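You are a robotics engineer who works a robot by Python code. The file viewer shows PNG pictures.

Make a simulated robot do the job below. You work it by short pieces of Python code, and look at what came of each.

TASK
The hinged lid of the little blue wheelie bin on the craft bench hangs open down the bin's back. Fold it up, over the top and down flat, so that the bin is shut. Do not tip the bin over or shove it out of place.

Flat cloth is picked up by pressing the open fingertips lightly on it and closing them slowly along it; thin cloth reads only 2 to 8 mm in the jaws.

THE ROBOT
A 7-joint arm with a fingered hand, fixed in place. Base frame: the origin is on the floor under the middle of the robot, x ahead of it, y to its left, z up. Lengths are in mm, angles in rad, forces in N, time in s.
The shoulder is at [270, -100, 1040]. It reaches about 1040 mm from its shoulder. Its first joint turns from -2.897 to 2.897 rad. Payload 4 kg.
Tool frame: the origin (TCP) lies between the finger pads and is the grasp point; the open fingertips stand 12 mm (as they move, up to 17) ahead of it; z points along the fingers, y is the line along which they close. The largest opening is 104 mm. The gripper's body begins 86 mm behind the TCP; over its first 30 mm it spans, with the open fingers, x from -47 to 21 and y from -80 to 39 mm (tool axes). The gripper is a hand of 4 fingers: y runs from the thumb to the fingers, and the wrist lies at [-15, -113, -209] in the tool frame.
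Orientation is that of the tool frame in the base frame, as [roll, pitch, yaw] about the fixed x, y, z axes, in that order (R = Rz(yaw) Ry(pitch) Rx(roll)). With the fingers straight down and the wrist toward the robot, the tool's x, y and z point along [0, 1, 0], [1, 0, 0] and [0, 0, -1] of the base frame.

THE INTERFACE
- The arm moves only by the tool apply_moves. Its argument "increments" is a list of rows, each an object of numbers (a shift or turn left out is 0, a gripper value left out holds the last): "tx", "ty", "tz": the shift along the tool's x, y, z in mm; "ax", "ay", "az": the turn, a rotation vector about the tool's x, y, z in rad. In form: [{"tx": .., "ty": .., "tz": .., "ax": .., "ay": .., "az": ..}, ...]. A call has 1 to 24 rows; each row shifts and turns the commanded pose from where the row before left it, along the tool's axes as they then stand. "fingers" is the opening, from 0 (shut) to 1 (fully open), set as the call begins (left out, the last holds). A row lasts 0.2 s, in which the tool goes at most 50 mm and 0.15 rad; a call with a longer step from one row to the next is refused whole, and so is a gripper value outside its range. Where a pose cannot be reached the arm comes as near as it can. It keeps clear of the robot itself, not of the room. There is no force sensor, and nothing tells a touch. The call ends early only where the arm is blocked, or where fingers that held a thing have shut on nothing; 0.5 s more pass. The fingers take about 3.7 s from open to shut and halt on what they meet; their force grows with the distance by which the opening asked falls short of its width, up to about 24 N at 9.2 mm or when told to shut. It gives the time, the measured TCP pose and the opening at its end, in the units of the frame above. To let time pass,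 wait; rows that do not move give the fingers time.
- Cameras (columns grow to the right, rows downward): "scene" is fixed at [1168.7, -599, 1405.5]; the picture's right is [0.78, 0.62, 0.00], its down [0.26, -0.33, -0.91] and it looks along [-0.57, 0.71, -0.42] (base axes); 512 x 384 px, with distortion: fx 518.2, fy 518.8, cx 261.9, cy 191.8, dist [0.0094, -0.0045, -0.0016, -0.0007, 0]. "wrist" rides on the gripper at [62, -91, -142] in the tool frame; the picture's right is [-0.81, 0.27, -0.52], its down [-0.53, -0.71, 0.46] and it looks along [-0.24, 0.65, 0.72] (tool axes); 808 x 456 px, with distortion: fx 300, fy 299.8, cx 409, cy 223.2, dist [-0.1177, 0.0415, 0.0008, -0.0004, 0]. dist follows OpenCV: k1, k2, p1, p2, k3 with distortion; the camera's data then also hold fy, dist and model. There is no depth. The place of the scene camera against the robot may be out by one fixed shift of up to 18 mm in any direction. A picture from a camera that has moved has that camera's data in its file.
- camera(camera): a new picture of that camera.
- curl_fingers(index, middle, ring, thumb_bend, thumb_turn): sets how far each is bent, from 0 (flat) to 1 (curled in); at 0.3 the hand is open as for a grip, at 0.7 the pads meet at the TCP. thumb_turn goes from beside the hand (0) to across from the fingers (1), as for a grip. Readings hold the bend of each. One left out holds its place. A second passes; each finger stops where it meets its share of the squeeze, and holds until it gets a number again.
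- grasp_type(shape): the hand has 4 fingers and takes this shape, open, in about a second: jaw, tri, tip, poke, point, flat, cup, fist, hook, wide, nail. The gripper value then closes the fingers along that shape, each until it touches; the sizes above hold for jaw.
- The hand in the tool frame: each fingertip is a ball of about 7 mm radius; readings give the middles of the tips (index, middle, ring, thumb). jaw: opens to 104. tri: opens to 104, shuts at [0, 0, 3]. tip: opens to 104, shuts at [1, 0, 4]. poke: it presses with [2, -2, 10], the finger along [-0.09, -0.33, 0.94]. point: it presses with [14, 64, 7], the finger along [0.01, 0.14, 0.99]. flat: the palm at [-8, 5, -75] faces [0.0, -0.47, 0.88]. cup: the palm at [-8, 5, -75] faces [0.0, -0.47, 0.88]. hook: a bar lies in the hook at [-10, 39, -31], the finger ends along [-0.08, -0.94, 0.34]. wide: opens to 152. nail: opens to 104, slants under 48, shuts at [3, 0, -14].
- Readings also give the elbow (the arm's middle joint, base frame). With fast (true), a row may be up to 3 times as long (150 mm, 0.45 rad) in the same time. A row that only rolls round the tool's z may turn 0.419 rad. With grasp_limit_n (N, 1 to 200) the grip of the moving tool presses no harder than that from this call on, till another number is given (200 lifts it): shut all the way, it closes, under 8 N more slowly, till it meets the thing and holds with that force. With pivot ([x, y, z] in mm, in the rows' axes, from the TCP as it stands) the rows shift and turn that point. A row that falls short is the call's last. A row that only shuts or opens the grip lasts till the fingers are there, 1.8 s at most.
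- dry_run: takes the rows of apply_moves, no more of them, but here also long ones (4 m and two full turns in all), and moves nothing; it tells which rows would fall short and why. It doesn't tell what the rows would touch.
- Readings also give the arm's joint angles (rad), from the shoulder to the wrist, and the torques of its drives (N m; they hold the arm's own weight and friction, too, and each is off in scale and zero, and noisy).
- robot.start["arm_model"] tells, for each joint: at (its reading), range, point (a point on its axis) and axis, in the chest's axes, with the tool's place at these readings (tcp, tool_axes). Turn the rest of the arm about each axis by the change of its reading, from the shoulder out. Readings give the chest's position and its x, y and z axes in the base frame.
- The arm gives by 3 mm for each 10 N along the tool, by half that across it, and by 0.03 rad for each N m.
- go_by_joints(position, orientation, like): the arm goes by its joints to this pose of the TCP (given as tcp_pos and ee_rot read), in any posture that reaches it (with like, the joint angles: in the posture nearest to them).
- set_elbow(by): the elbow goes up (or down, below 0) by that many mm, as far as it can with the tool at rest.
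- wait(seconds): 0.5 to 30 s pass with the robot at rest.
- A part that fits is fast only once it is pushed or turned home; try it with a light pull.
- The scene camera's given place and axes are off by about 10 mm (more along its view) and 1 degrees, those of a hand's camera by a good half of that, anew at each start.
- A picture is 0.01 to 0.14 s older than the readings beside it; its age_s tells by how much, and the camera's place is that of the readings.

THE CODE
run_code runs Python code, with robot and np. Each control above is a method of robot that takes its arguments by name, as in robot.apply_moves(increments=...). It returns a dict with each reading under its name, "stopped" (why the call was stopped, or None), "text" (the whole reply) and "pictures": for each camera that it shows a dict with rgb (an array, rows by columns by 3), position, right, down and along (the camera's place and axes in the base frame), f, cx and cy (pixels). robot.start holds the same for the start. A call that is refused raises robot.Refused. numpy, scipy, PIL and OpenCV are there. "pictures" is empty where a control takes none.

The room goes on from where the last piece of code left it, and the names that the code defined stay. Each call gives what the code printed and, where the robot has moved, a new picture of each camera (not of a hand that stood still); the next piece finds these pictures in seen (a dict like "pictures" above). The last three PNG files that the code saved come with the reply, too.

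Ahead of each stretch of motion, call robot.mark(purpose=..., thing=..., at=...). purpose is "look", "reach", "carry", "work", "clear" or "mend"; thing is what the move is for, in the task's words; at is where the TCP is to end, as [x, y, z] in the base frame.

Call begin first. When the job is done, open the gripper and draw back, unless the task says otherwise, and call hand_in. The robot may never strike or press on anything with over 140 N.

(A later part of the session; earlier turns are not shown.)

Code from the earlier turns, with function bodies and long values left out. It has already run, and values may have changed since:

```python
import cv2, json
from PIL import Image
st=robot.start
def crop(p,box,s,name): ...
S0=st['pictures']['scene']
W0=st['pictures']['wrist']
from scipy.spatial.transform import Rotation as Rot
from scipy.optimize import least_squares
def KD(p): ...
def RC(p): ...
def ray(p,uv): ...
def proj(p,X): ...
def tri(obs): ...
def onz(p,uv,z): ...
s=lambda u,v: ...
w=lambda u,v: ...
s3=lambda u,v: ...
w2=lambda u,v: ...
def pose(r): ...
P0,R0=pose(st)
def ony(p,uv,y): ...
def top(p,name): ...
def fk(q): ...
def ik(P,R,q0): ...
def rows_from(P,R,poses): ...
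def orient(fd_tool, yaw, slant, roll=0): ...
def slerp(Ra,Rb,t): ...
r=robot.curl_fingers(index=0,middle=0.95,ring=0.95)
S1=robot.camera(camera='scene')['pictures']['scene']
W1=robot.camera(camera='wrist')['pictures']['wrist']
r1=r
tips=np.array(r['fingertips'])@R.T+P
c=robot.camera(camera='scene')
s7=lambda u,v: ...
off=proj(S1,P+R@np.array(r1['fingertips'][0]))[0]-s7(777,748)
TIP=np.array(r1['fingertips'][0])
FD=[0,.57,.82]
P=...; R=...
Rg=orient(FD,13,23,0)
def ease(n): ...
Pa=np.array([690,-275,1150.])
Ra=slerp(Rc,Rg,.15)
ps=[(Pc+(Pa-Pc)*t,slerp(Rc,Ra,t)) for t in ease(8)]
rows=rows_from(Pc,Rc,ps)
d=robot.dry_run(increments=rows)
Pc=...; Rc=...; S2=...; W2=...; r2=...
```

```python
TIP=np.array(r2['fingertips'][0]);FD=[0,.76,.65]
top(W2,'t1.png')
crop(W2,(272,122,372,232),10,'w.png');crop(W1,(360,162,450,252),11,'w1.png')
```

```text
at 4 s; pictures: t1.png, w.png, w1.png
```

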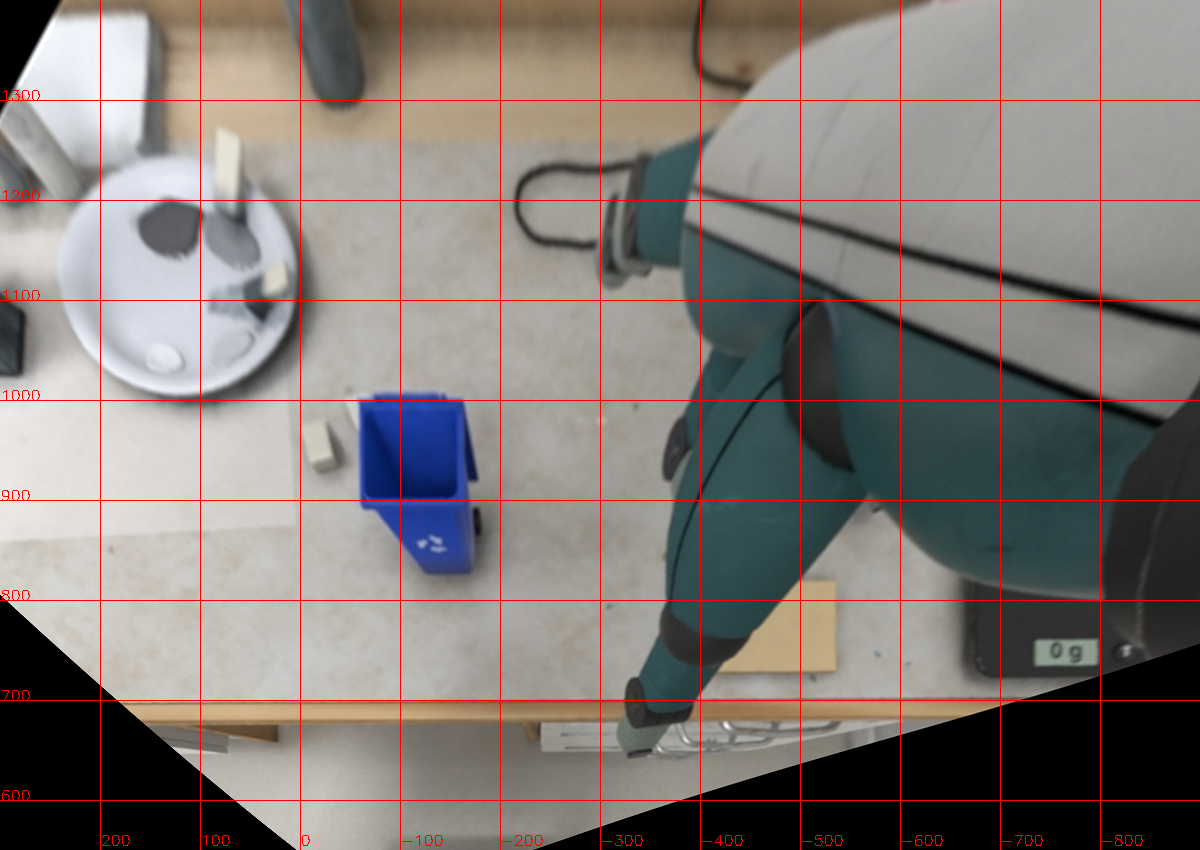

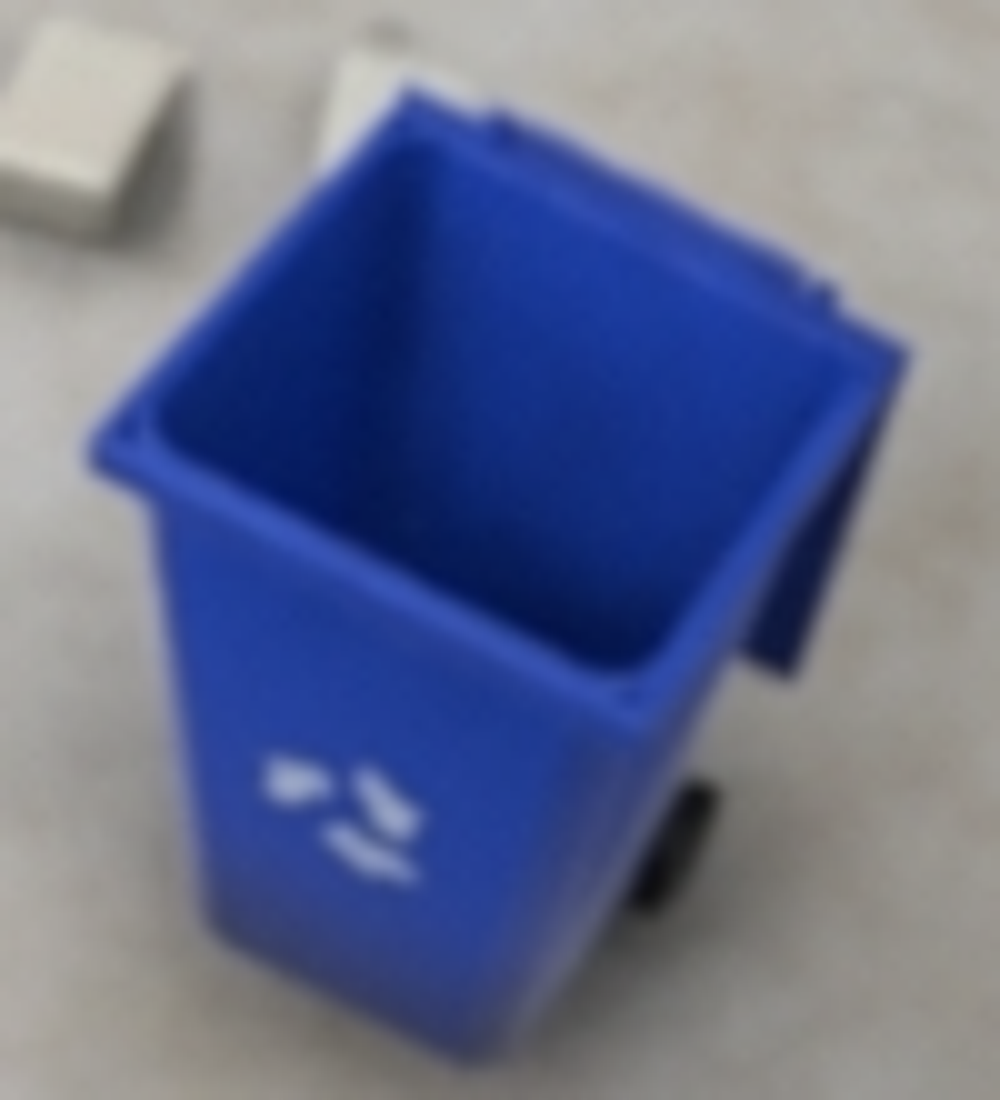

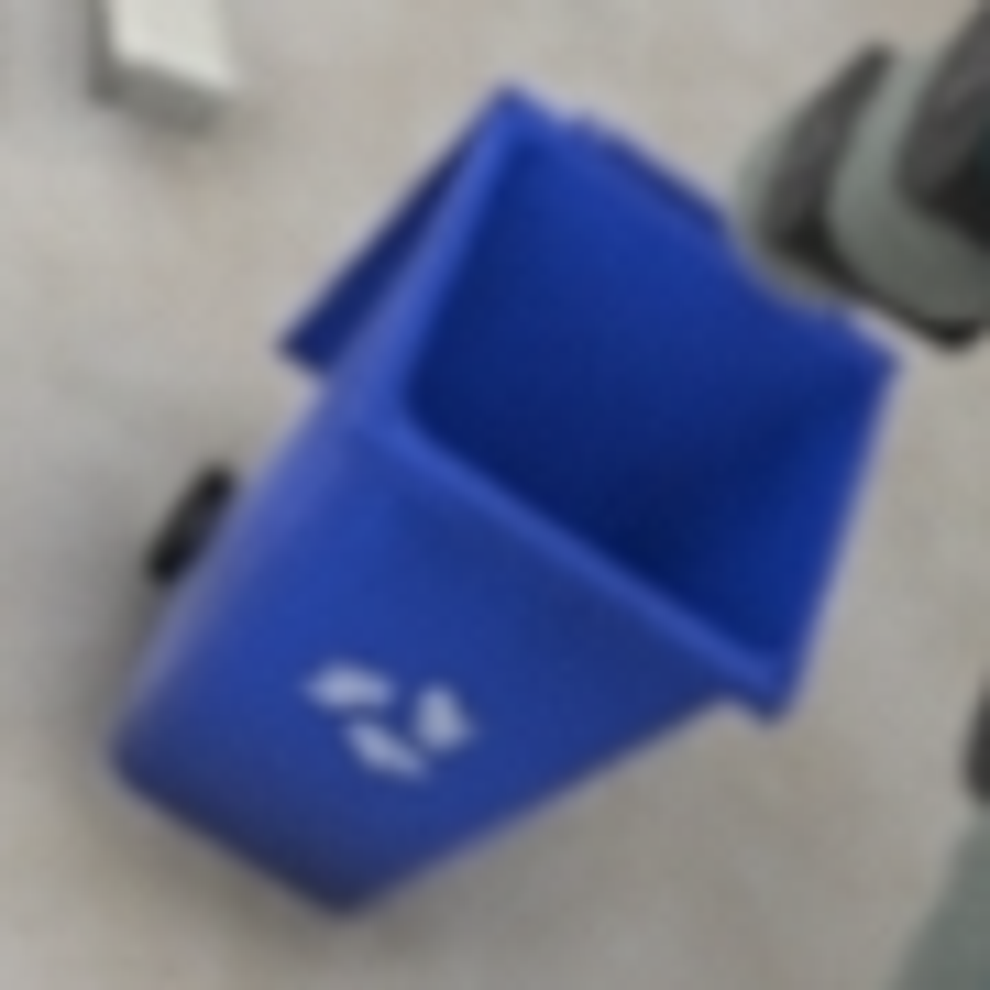

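```python
def cz(x0,y0,k): return lambda u,v:np.array((x0+u/k-.5,y0+v/k-.5))
a1=cz(360,162,11);a2=cz(272,122,10);s8=cz(90,0,8)
def adj(p,d):
    q=dict(p);M=RC(p);U,_,V=np.linalg.svd(M);M=U@V
    q['position']=p['position']+M.T@d[:3];M=Rot.from_rotvec(d[3:6]).as_matrix()@M
    q['right'],q['down'],q['along']=M;return q
def isS(p): return p['rgb'].shape[1]==512
# bin frame: origin on the rim's back right top corner. b=[x,y,z,yaw,D,W,lidx,lidL,zbench]
def binpt(b,n):
    D,W,lx,L=b[4:8]
    l={'BR':(0,0,0),'BL':(0,W,0),'FR':(-D,0,0),'FL':(-D,W,0),'lidRi':(lx,0,-L),'lidLi':(lx,W,-L),'lidLo':(lx+2.5,W,-L),'lidRo':(lx+2.5,0,-L)}[n] if isinstance(n,str) else n
    return b[:3]+Rot.from_euler('z',b[3]).apply(np.array(l,float))
OB=[(S0,'FL',s(428,106)),(S0,'BL',s(785,250)),(S0,'FR',s(143,308)),(S0,'BR',s(520,480)),(S0,'lidLo',s(786,641)),
(W1,'BL',a1(507,82)),(W1,'BR',a1(903,358)),(W1,'FL',a1(370,428)),(W1,'FR',a1(795,705)),(W1,'lidLi',a1(274,350)),
(W2,'BL',a2(410,82)),(W2,'BR',a2(914,350)),(W2,'FL',a2(85,442)),(W2,'FR',a2(645,722)),(W2,'lidRi',a2(792,685))]
FREE=[[(S0,s3(1068,915)),(W0,w2(638,349)),(W1,w2(640,350)),(W2,w2(476,311))],
[(S0,s3(1337,604)),(W0,w2(95,27)),(W1,w2(100,32))],[(S0,s3(1181,749)),(W0,w2(435,245)),(W1,w2(438,246)),(W2,w2(244,218))]]
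def tipw(r,i): P,R=pose(r);return P+R@np.array(r['fingertips'][i])
KN=[(S1,tipw(r1,3),s7(272,692),1),(S0,tipw(st,3),s8(390,800),1),(S0,tipw(st,2),s8(728,940),1),(S0,tipw(st,1),s8(803,945),1),(S0,tipw(st,0),s8(872,907),1),(S2,tipw(r2,0),np.array([170,184.]),1.5),
(W0,tipw(st,0),w(618,490),1.5),(W1,tipw(r1,3),w2(752,772),2.5)]
def bundle():
    def f(x):
        ds,dw,b=x[:6],x[6:12],x[12:21];A=lambda p:adj(p,ds if isS(p) else dw)
        e=[ds[:3]/10,ds[3:]/.015,dw[:3]/4,dw[3:]/.008]
        for p,n,uv in OB: e.append((proj(A(p),binpt(b,n))[0]-uv)/.6)
        for i,o in enumerate(FREE):
            for p,uv in o: e.append((proj(A(p),np.r_[x[21+2*i:23+2*i],b[8]])[0]-uv)/1.)
        for p,X,uv,sg in KN: e.append((proj(A(p),X)[0]-uv)/sg)
        return np.concatenate(e)
    x0=np.r_[np.zeros(12),880,-187,1024,0,72,76,2,76,903,np.concatenate([onz(*o[0],903)[:2] for o in FREE])]
    o=least_squares(f,x0,loss='soft_l1',x_scale='jac');print('rms',np.sqrt(np.mean(o.fun**2)),'max',np.abs(o.fun).max(),np.abs(o.fun).argmax());return o.x[:6],o.x[6:12],o.x[12:21]
ds,dw,B=bundle();print(ds,dw,B)
A=lambda p:adj(p,ds if isS(p) else dw)
# body outline
def ring(z,inset,rc=8):
    D,W=B[4:6];o=[]
    for (cx,cy,a0) in [(-inset-rc,W-inset-rc,0),(-D+inset+rc,W-inset-rc,90),(-D+inset+rc,inset+rc,180),(-inset-rc,inset+rc,270)]:
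        for a in np.radians(np.linspace(a0,a0+90,6)): o.append(binpt(B,(cx+rc*np.cos(a),cy+rc*np.sin(a),z)))
    return np.array(o)
def overlay(p,box,k,name,extra=[],ins=(3,12)):
    im=np.array(Image.fromarray(p['rgb']).crop(box).resize(((box[2]-box[0])*k,(box[3]-box[1])*k),Image.BICUBIC))
    im=(255*(im/255.)**.7).astype(np.uint8)
    H=B[2]-B[8]
    L=[np.array([binpt(B,n) for n in ['BR','BL','FL','FR']]),np.array([binpt(B,n) for n in ['lidRi','lidLi',(B[6],B[5],0),(B[6],0,0)]]),ring(0,ins[0]),ring(-H,ins[1]),ring(-B[7],ins[0]+(ins[1]-ins[0])*B[7]/H)]+extra
    for l in L: cv2.polylines(im,[np.round((proj(A(p),l)+.5-box[:2])*k).astype(np.int32)],True,(255,255,0),1)
    Image.fromarray(im).save(name)
overlay(S2,(225,245,345,384),8,'s.png');overlay(W2,(272,122,372,232),10,'w.png');overlay(W1,(360,162,450,252),11,'w1.png')
```

```text
rms 0.6658715224820623 max 2.3769553922181728 9
[ 1.141  8.388  6.451  0.001 -0.007 -0.013] [ 0.046 -3.884  0.159  0.019 -0.002 -0.005] [ 886.298 -187.413 1016.403   -0.003   72.625   73.678    0.301   76.596  897.477]
at 4 s; pictures: s.png, w.png, w1.png
```

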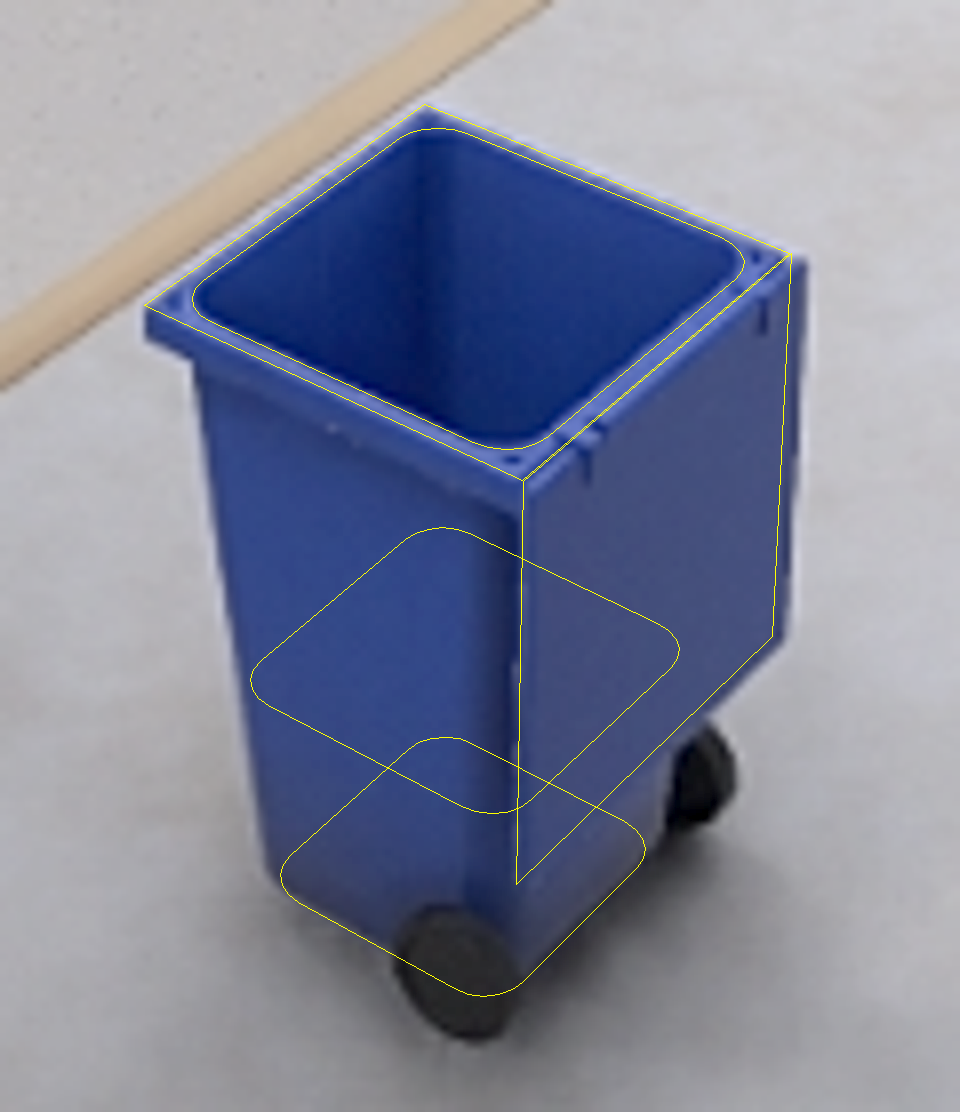

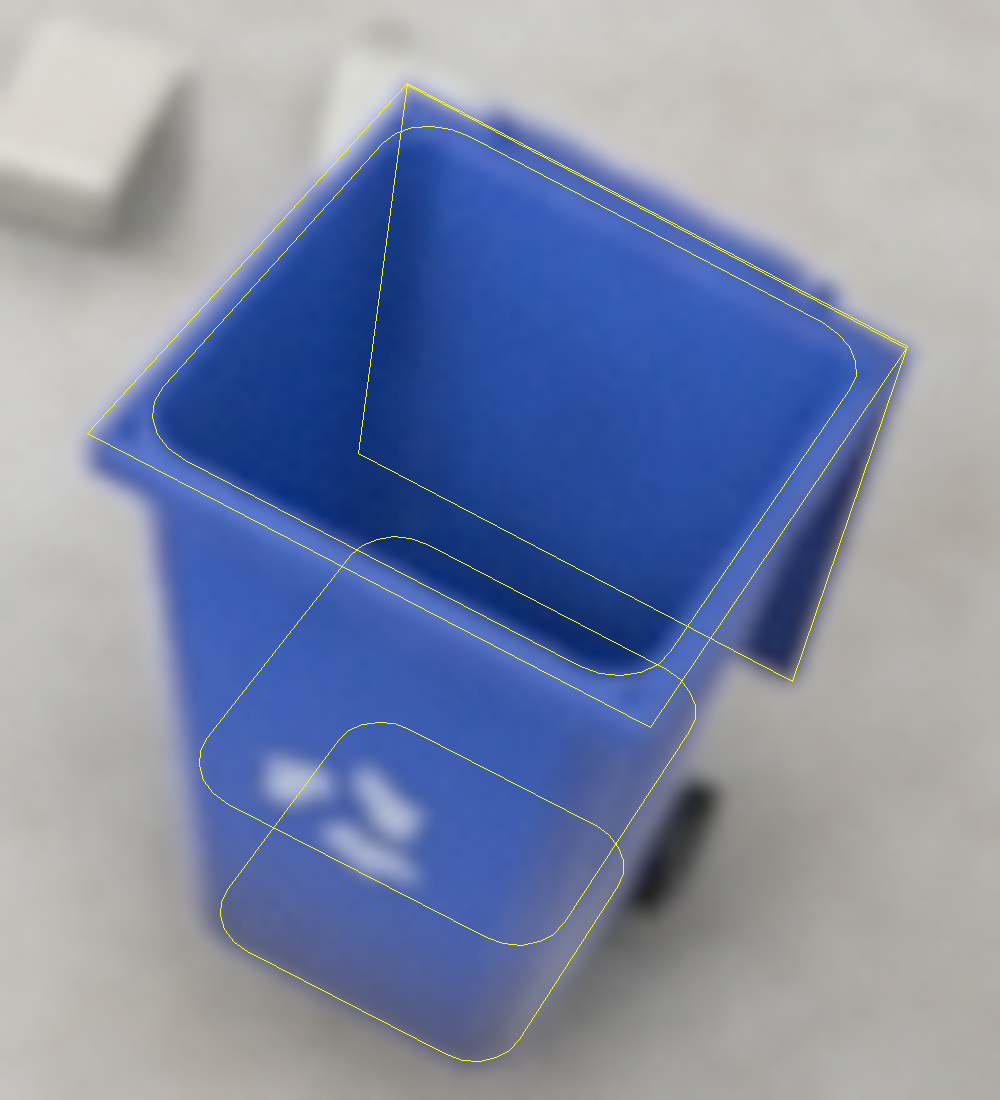

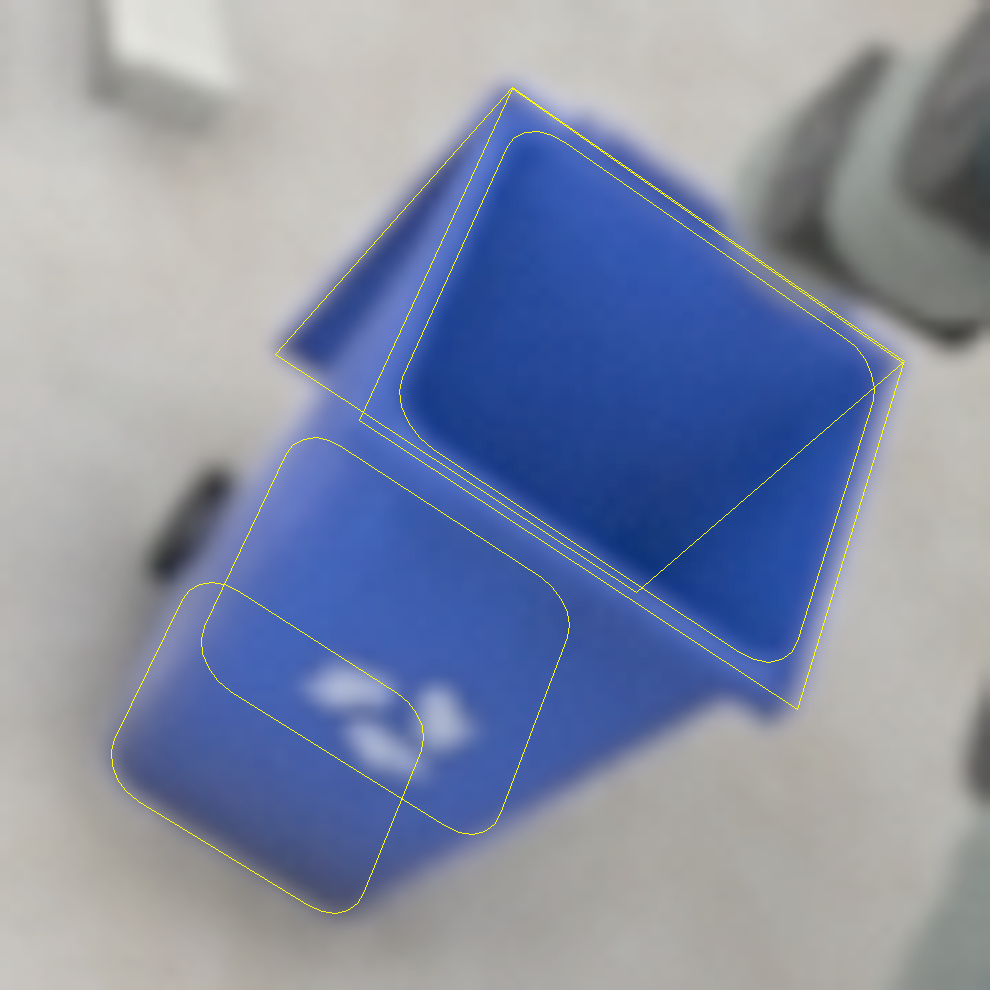

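```python
Rg=orient(FD,18,23,0)
KEY={'tip':TIP,'thumb':[0,-60,2],'mPIP':[-11,24,-31],'rPIP':[-30,18,-35],'mDIP':[-10,-3,-31],'rDIP':[-27,-6,-36],'rMCP':[-36,28,-82],'heel':[-40,-40,-130],'cam':[62,-91,-142]}
def clear(ps):
    lo=binpt(B,(-B[4],0,B[8]-B[2]));hi=binpt(B,(3,B[5],0))
    for k,v in KEY.items():
        X=np.array([p+r@np.array(v) for p,r in ps]);d=np.linalg.norm(np.maximum(0,np.maximum(lo-X,X-hi)),axis=1)
        print(k,'to bin %.0f, over bench %.0f'%(d.min(),X[:,2].min()-B[8]),end='; ')
    print()
T0=Pc+Rc@TIP;T3=binpt(B,(-20,-26,-62));T1=T0+[25,0,-70];T2=T3+[-22,-40,35]
bez=lambda t,a,b,c,d:(1-t)**3*a+3*(1-t)**2*t*b+3*(1-t)*t*t*c+t**3*d
ps=[]
for t in ease(16):
    R=slerp(Rc,Rg,min(1,t/.93));ps.append((bez(t,T0,T1,T2,T3)-R@TIP,R))
clear(ps)
rows=rows_from(Pc,Rc,ps);print(max(np.linalg.norm([x['ax'],x['ay'],x['az']]) for x in rows),max(np.linalg.norm([x['tx'],x['ty'],x['tz']]) for x in rows))
more=[(binpt(B,t)-Rg@TIP,Rg) for t in [(-6,0,-68),(45,15,-48),(62,15,-10),(45,15,35),(8,15,55),(-35,15,45),(-55,15,12)]]
d=robot.dry_run(increments=rows_from(Pc,Rc,ps+more));print(d['text'])
q=r2['joint angles']
for p,R in ps+more:
    q,e=ik(p,R,q)
    print(q,fk(q)[2][5])
```

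```text
tip to bin 26, over bench 57; thumb to bin 123, over bench 86; mPIP to bin 73, over bench 59; rPIP to bin 87, over bench 44; mDIP to bin 90, over bench 68; rDIP to bin 102, over bench 55; rMCP to bin 122, over bench 48; heel to bin 194, over bench 77; cam to bin 204, over bench 189; 
0.11540625812178858 21.528902160419175
every row is in reach
fingertips at the last pose, as now bent (base frame): [[833.0, -172.0, 1028.0], [754.0, -250.0, 1048.0], [753.0, -260.0, 1037.0], [687.0, -228.0, 1058.0]]
[-0.207 -0.019 -0.821  1.978  0.611  0.877 -0.905] [ 592.309 -332.647 1357.405]
[-0.19   0.02  -0.833  1.965  0.663  0.925 -0.943] [ 598.545 -340.638 1351.378]
[-0.153  0.082 -0.84   1.946  0.735  1.    -0.994] [ 608.47  -352.886 1340.915]
[-0.099  0.161 -0.834  1.92   0.811  1.094 -1.043] [ 621.712 -368.382 1325.47 ]
[-0.034  0.25  -0.814  1.889  0.881  1.199 -1.083] [ 637.814 -385.984 1304.699]
[ 0.034  0.344 -0.782  1.852  0.94   1.307 -1.108] [ 656.18  -404.449 1278.697]
[ 0.099  0.44  -0.743  1.811  0.988  1.41  -1.12 ] [ 676.067 -422.507 1248.118]
[ 0.157  0.535 -0.699  1.764  1.026  1.507 -1.118] [ 696.619 -438.976 1214.173]
[ 0.206  0.626 -0.653  1.714  1.058  1.596 -1.106] [ 716.932 -452.889 1178.516]
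[ 0.245  0.71  -0.609  1.662  1.083  1.676 -1.085] [ 736.131 -463.615 1143.047]
[ 0.277  0.784 -0.568  1.611  1.105  1.747 -1.058] [ 753.454 -470.947 1109.678]
[ 0.3    0.848 -0.532  1.566  1.124  1.807 -1.028] [ 768.299 -475.124 1080.114]
[ 0.317  0.898 -0.501  1.527  1.141  1.857 -0.998] [ 780.248 -476.785 1055.713]
[ 0.318  0.92  -0.488  1.516  1.151  1.867 -0.988] [ 786.153 -473.957 1043.893]
[ 0.313  0.924 -0.485  1.517  1.156  1.86  -0.989] [ 788.306 -470.293 1040.179]
[ 0.311  0.926 -0.484  1.518  1.158  1.857 -0.99 ] [ 789.051 -468.956 1038.972]
[ 0.272  0.927 -0.469  1.529  1.189  1.821 -0.972] [ 803.13  -443.    1032.971]
[ 0.253  0.957 -0.441  1.375  1.247  1.828 -0.827] [ 854.162 -428.15  1052.965]
[ 0.255  0.934 -0.438  1.298  1.262  1.859 -0.731] [ 871.17  -428.204 1090.959]
[ 0.248  0.846 -0.454  1.345  1.241  1.889 -0.703] [ 854.183 -428.158 1135.957]
[ 0.24   0.755 -0.477  1.47   1.193  1.896 -0.753] [ 817.188 -428.048 1155.96 ]
[ 0.239  0.697 -0.497  1.621  1.135  1.875 -0.857] [ 774.187 -427.917 1145.966]
[ 0.246  0.715 -0.499  1.702  1.112  1.839 -0.952] [ 754.18  -427.854 1112.972]
at 4 s; pictures: scene, wrist
```

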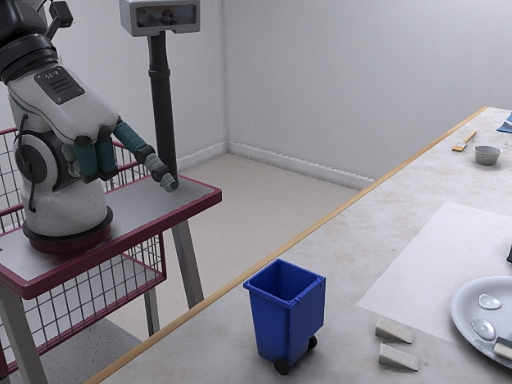

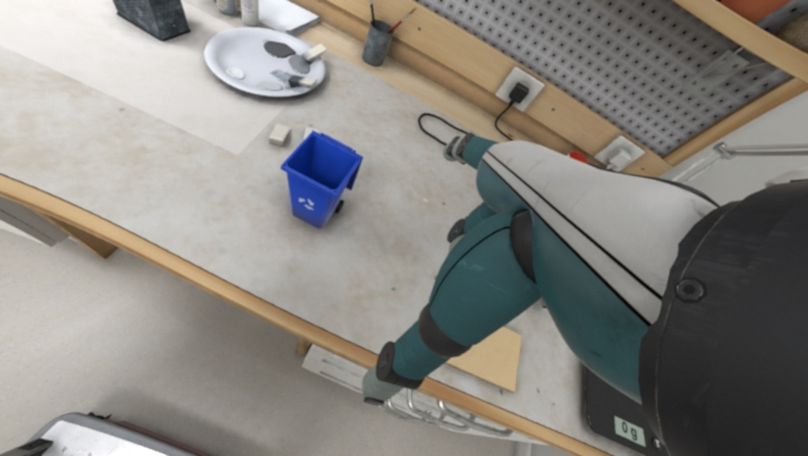

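```python
robot.mark(purpose="reach",thing="hinged lid of the blue wheelie bin",at=[float(v) for v in ps[-1][0]])
r3=robot.apply_moves(increments=rows);print(r3['text']);Pc,Rc=ps[-1]
S3=robot.camera(camera='scene')['pictures']['scene'];W3=robot.camera(camera='wrist')['pictures']['wrist']
print('tip',tipw(r3,0),T3,Pc)
def ball(p,X,r=7):
    d=X-A(p)['position'];d/=np.linalg.norm(d);a=np.cross(d,[0,0,1]);a/=np.linalg.norm(a);b=np.cross(d,a)
    return np.array([X+r*(a*np.cos(t)+b*np.sin(t)) for t in np.linspace(0,6.28,24)])
overlay(S3,(200,245,345,384),7,'s.png',[ball(S3,tipw(r3,0))]);overlay(W3,(310,50,510,220),6,'w.png',[ball(W3,tipw(r3,0))],ins=(2.5,10))
crop(W3,(310,50,510,220),6,'w1.png')
```

```text
clock: 7.6
tcp_pos: [772.2, -242.6, 966.8]
ee_rot: [-2.278, -1.167, 1.259]
opening: 143.2
shape: fingers
bend: [0.0, 0.95, 0.95, 0.3, 0.97]
fingertips: [[11.5, 94.8, -23.7], [-8.2, -11.7, -49.6], [-24.3, -14.4, -54.3], [0.0, -60.0, 1.8]]
joint angles: [0.407, 0.883, -0.328, 1.525, 1.075, 1.773, -0.946]
joint torques: [-0.42, -18.4, -4.0, -8.19, 0.9, 1.19, 0.1]
elbow: [588.3, -252.3, 1278.9]
joints allow a turn about the tool's z of: [2.094, -1.571]
chest position: [272.2, -2.1, 1038.0]
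chest axes: [[1.0, 0.0, -0.0019], [0.0, 1.0, 0.0016], [0.0019, -0.0016, 1.0]]
tip [ 865.342 -213.124  955.11 ] [ 866.22  -213.354  954.403] [ 772.989 -242.606  965.948]
at 8 s; pictures: scene, wrist, s.png, w.png, w1.png
```

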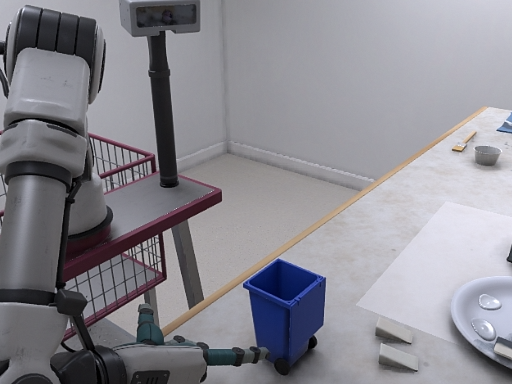

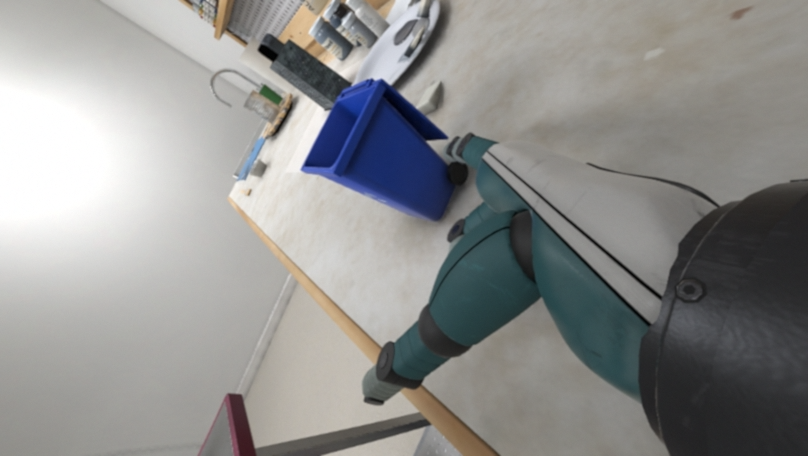

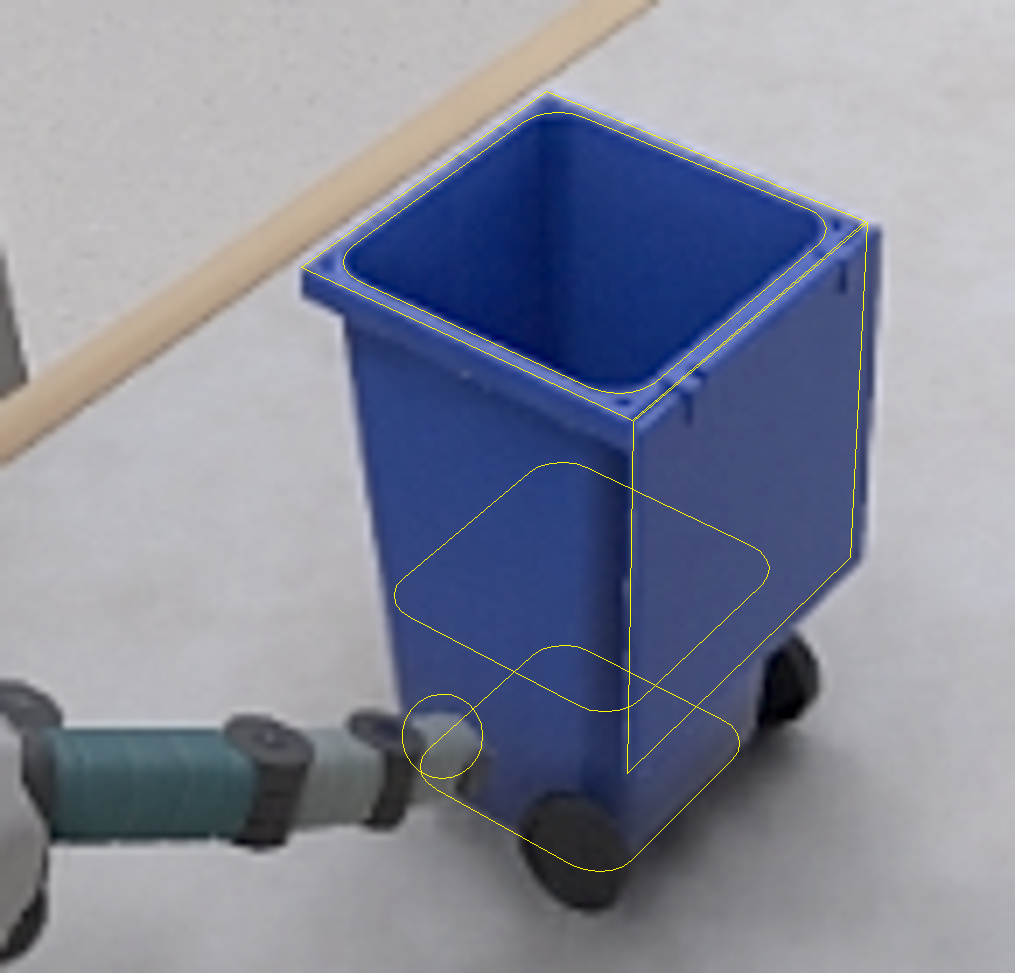

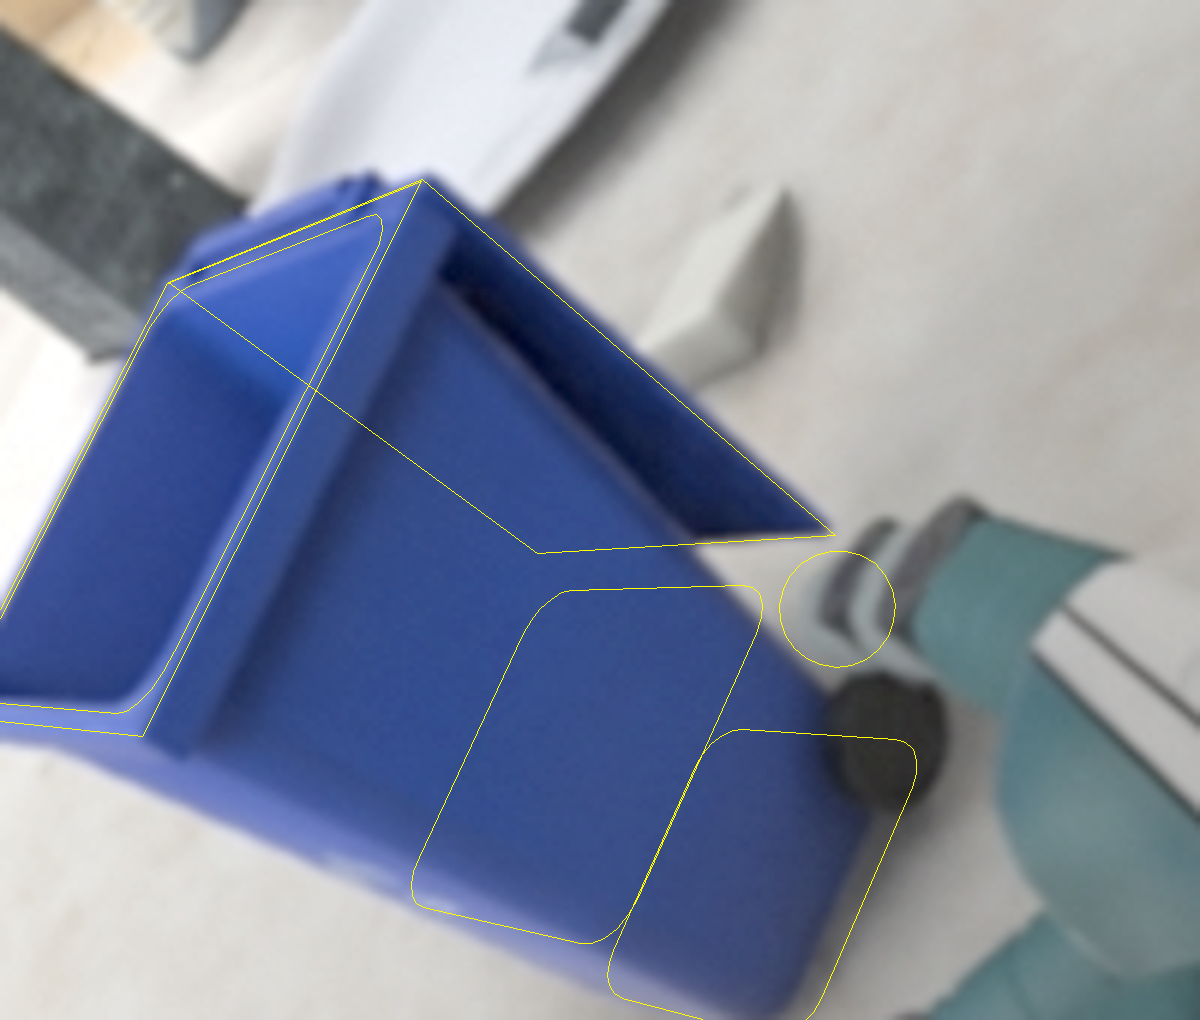

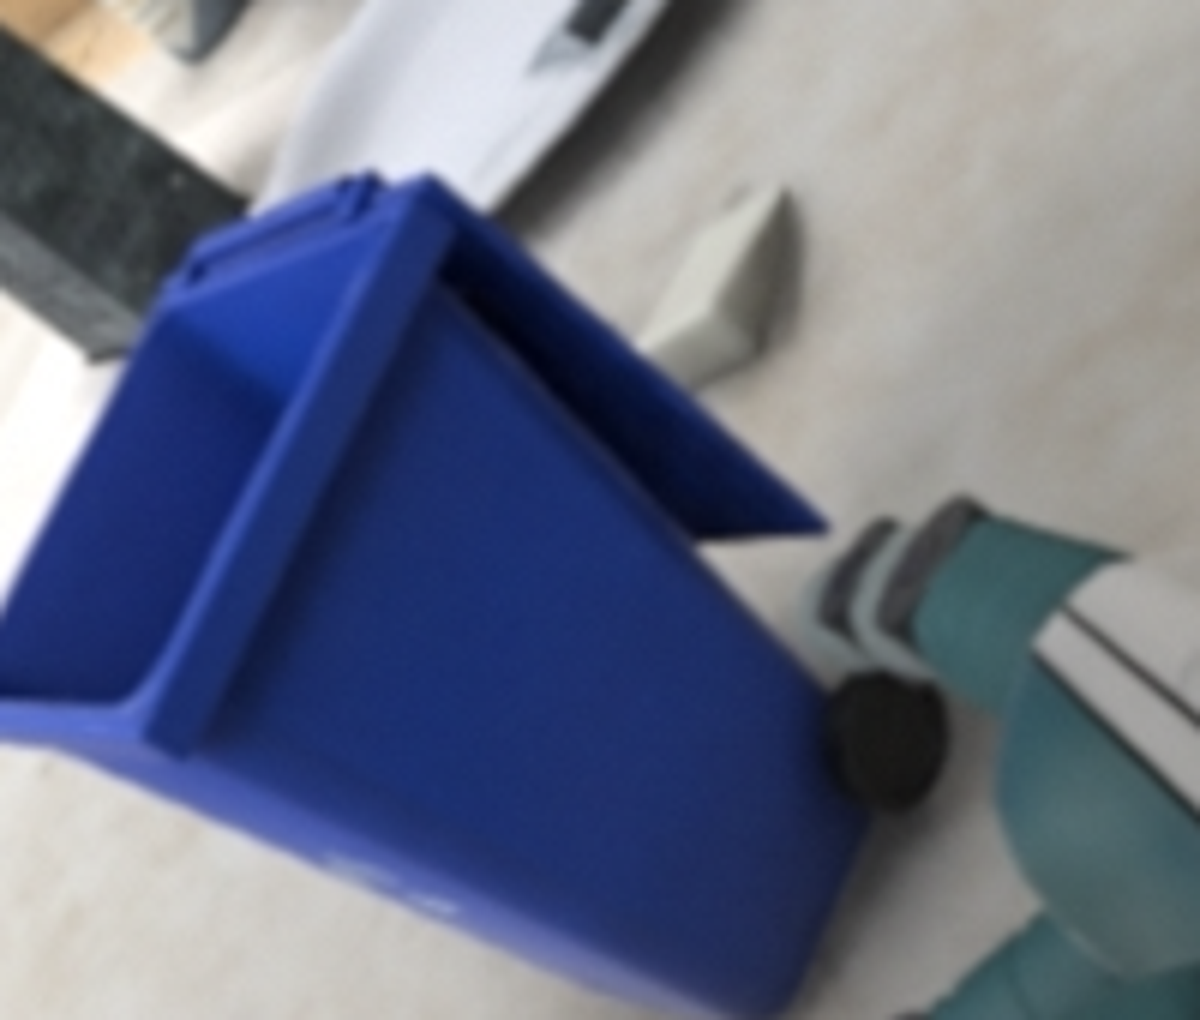

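```python
a3=cz(310,50,6);b3=cz(200,245,7)
inb=lambda X:Rot.from_euler('z',-B[3]).apply(X-B[:3])
for n,a,b in [('tip',b3(442,754),a3(858,612)),('knuckle',s(590,436),a3(362,187)),('BR',s(520,480),a3(417,183)),('FR',s(143,308),a3(143,737)),('wheel',b3(578,850),a3(886,741))]:
    X,e=tri([(A(S3),a),(A(W3),b)]);print(n,inb(X),e)
    if n=='tip': Tm=X
X,e=tri([(A(W2),a2(792,685)),(A(W3),a3(828,534))]);print('lid corner',inb(X),e)
print('reading',inb(tipw(r3,0)),'cmd',inb(Pc+Rc@TIP))
for q,y in [(a3(700,545),15),(a3(770,630),15),(a3(445,285),11)]: print('back wall',inb(ony(A(W3),q,B[1]+y)))
```

```text
tip [-19.915 -26.983 -63.774] [np.float64(0.16937361156327074), np.float64(0.16937361156335035)]
knuckle [ 2.163 14.496  0.594] [np.float64(0.21363755103287085), np.float64(0.2136375510326845)]
BR [-0.382  0.086  0.057] [np.float64(0.19848412518050884), np.float64(0.19848412518063427)]
FR [-72.612  -0.264  -0.18 ] [np.float64(0.13940766115278524), np.float64(0.13940766115276212)]
wheel [ -15.478    7.718 -108.677] [np.float64(0.5744444850082715), np.float64(0.5744444850082936)]
lid corner [ -0.821  -0.431 -75.361] [np.float64(0.46534344067016814), np.float64(0.4653434406703143)]
reading [-20.879 -25.773 -61.293] cmd [-20. -26. -62.]
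back wall [ -6.793  14.98  -66.787]
back wall [-10.273  14.969 -84.463]
back wall [ -2.859  10.992 -13.092]
at 8 s; pictures: none, as the robot has not moved
```

```python
from scipy.interpolate import PchipInterpolator as PC
TIP2=Rc.T@(Tm-Pc);HX,HZ=1.8,1.0
fd=Rg@np.array(FD)
ins=PC([-9,-6,-1.5,5,12,22,32,300],[-2.5,1.2,5,9.5,13,16,17,17])
rho=PC([-10,0,90,180,230,270],[68.5,68,61,54,54,56])
def arc(psi):
    y=float(ins(psi));a=np.radians(psi);r=float(rho(psi));k=max(0,y-3)/fd[1]
    return np.array([HX+r*np.sin(a)+k*fd[0],y,HZ-r*np.cos(a)+k*fd[2]])
pts=[(-18.7,-23.5,-64.4),(-16.3,-17,-65.5),(-13.6,-10.8,-66.2),(-11.2,-6,-66.6)]+[arc(a) for a in [-9,-6,-2.5,2,7.5,14,21,29,37,44,49]]
print(np.array(pts))
ps=[(binpt(B,t)-Rg@TIP2,Rg) for t in pts];clear(ps)
robot.mark(purpose="work",thing="hinged lid of the blue wheelie bin",at=[float(v) for v in ps[-1][0]])
r4=robot.apply_moves(increments=rows_from(Pc,Rc,ps));print(r4['text']);Pc,Rc=ps[-1]
S4=robot.camera(camera='scene')['pictures']['scene'];W4=robot.camera(camera='wrist')['pictures']['wrist']
overlay(S4,(225,235,385,384),6,'s.png',[ball(S4,Pc+Rc@TIP2)],ins=(2.5,10));overlay(W4,(280,80,510,280),5,'w.png',ins=(2.5,10))
```

```text
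[[-18.7   -23.5   -64.4  ]
 [-16.3   -17.    -65.5  ]
 [-13.6   -10.8   -66.2  ]
 [-11.2    -6.    -66.6  ]
 [ -8.908  -2.5   -66.61 ]
 [ -5.34    1.2   -66.937]
 [ -0.772   4.233 -67.622]
 [  5.655   7.574 -68.883]
 [ 13.184  10.903 -69.494]
 [ 21.529  13.751 -68.918]
 [ 29.842  15.829 -66.918]
 [ 38.314  16.878 -62.932]
 [ 45.697  17.    -57.465]
 [ 51.37   17.    -51.869]
 [ 54.948  17.    -47.495]]
tip to bin 0, over bench 51; thumb to bin 41, over bench 80; mPIP to bin 29, over bench 53; rPIP to bin 43, over bench 39; mDIP to bin 42, over bench 62; rDIP to bin 53, over bench 49; rMCP to bin 78, over bench 42; heel to bin 150, over bench 71; cam to bin 161, over bench 183; 
clock: 11.0
tcp_pos: [848.0, -199.0, 981.4]
ee_rot: [-2.281, -1.166, 1.26]
opening: 143.2
shape: fingers
bend: [0.0, 0.95, 0.95, 0.3, 0.97]
fingertips: [[11.5, 94.8, -23.7], [-8.2, -11.7, -49.6], [-24.3, -14.4, -54.3], [0.0, -60.0, 1.8]]
joint angles: [0.346, 0.929, -0.265, 1.351, 1.154, 1.738, -0.768]
joint torques: [0.08, -19.53, -2.71, -9.32, 1.13, 1.1, 0.11]
elbow: [607.9, -233.5, 1262.3]
joints allow a turn about the tool's z of: [1.745, -1.571]
chest position: [272.2, -2.0, 1038.0]
chest axes: [[1.0, 0.0, -0.002], [0.0, 1.0, 0.0015], [0.002, -0.0015, 1.0]]
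at 11 s; pictures: scene, wrist, s.png, w.png
```

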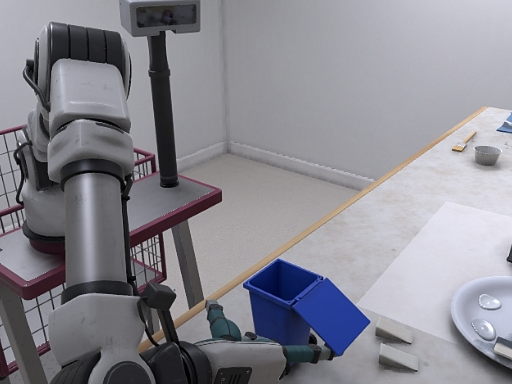

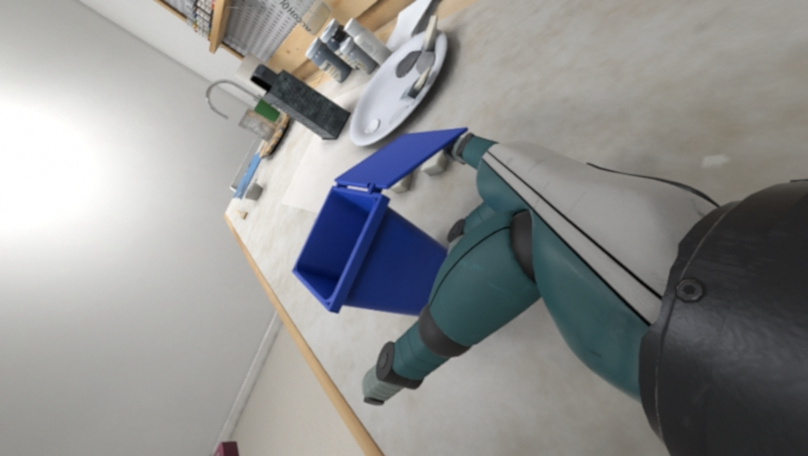

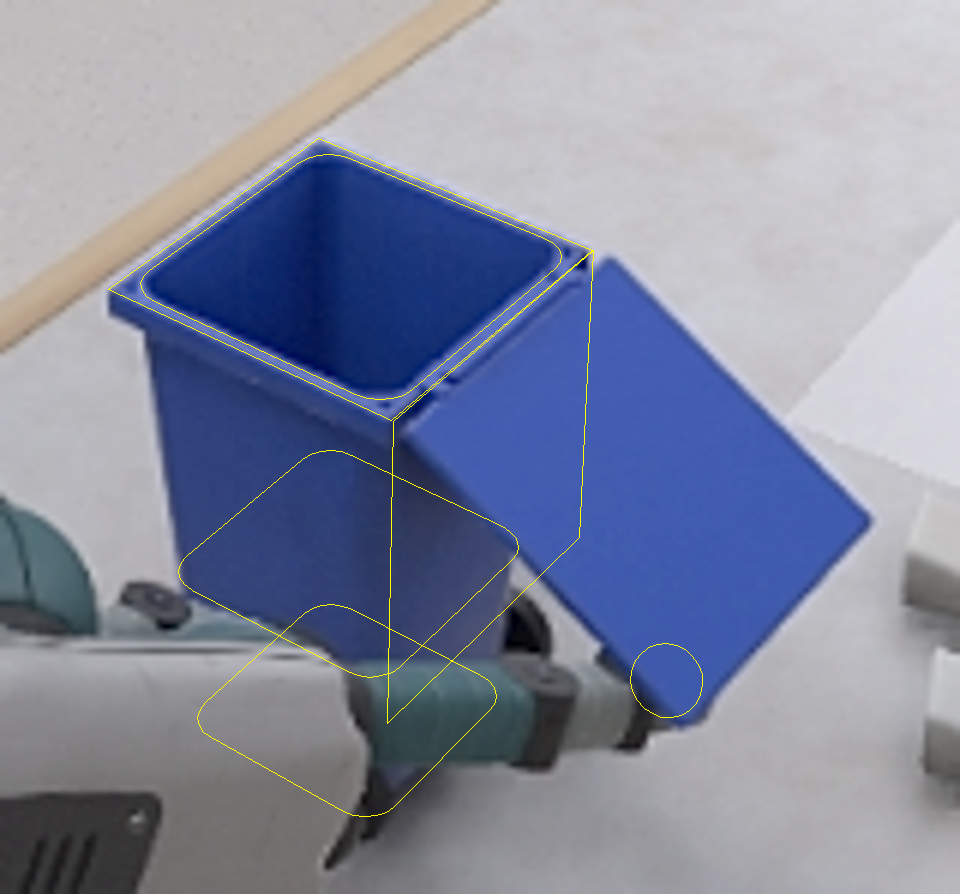

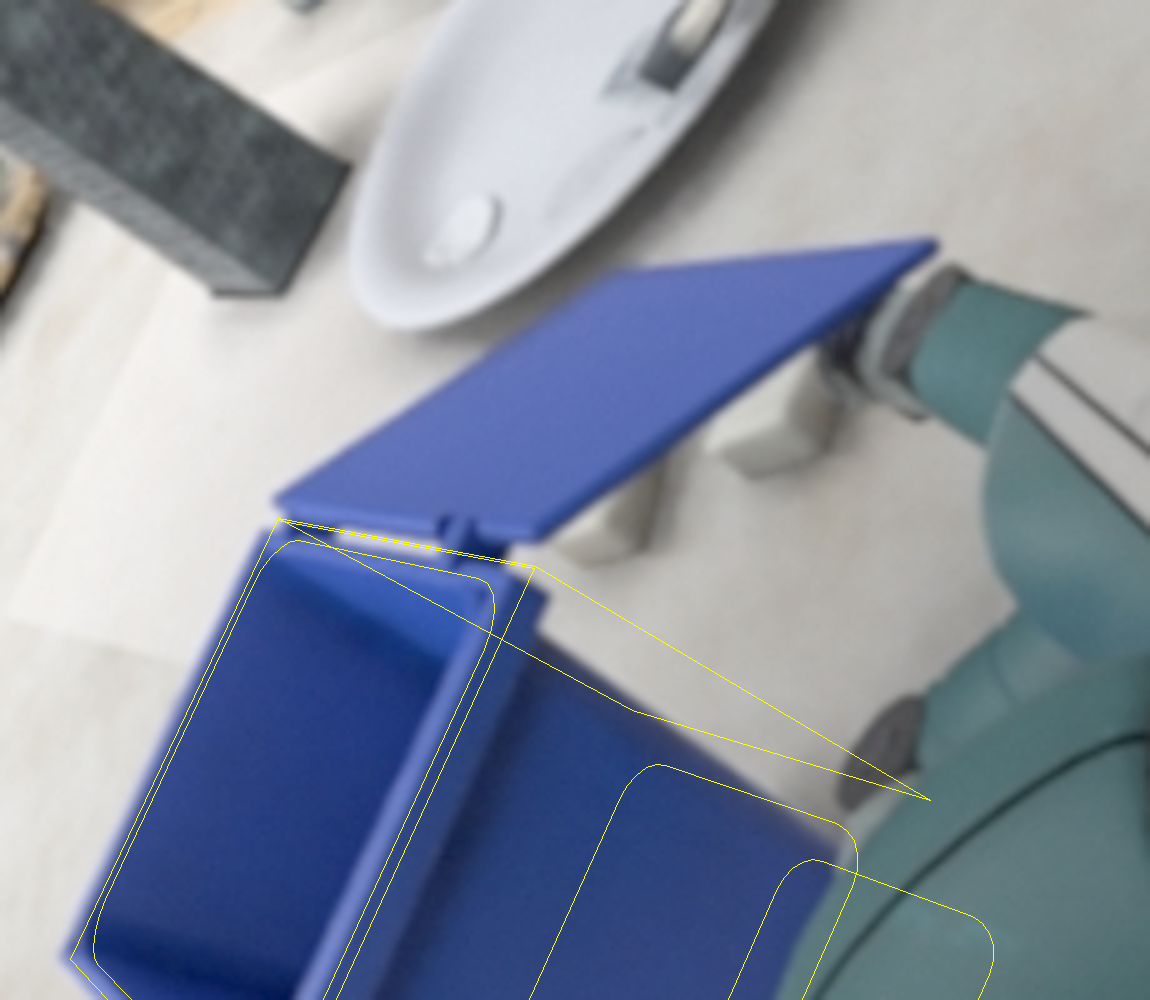

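```python
pts=[arc(a) for a in [53,60,69,79,89,99,109,119,129,138,146,152,155]]
ps=[(binpt(B,t)-Rg@TIP2,Rg) for t in pts];clear(ps)
robot.mark(purpose="work",thing="hinged lid of the blue wheelie bin",at=[float(v) for v in ps[-1][0]])
r5=robot.apply_moves(increments=rows_from(Pc,Rc,ps));print(r5['text']);Pc,Rc=ps[-1]
S5=robot.camera(camera='scene')['pictures']['scene'];W5=robot.camera(camera='wrist')['pictures']['wrist']
overlay(S5,(215,200,385,384),6,'s.png',[ball(S5,Pc+Rc@TIP2)],ins=(2.5,10));overlay(W5,(330,80,560,340),4,'w.png',ins=(2.5,10))
```

```text
tip to bin 53, over bench 77; thumb to bin 39, over bench 106; mPIP to bin 30, over bench 79; rPIP to bin 43, over bench 64; mDIP to bin 42, over bench 88; rDIP to bin 53, over bench 75; rMCP to bin 82, over bench 68; heel to bin 150, over bench 97; cam to bin 171, over bench 209; 
clock: 13.9
tcp_pos: [824.4, -199.8, 1075.1]
ee_rot: [-2.279, -1.168, 1.256]
opening: 143.2
shape: fingers
bend: [0.0, 0.95, 0.95, 0.3, 0.97]
fingertips: [[11.5, 94.8, -23.7], [-8.2, -11.7, -49.6], [-24.3, -14.4, -54.3], [0.0, -60.0, 1.8]]
joint angles: [0.344, 0.763, -0.288, 1.408, 1.133, 1.808, -0.682]
joint torques: [-1.01, -17.53, -2.68, -10.73, 1.06, 1.07, 0.14]
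elbow: [571.0, -220.0, 1321.7]
joints allow a turn about the tool's z of: [1.571, -1.745]
chest position: [272.1, -1.9, 1038.0]
chest axes: [[1.0, 0.0, -0.0019], [0.0, 1.0, 0.0014], [0.0019, -0.0014, 1.0]]
at 14 s; pictures: scene, wrist, s.png, w.png
```

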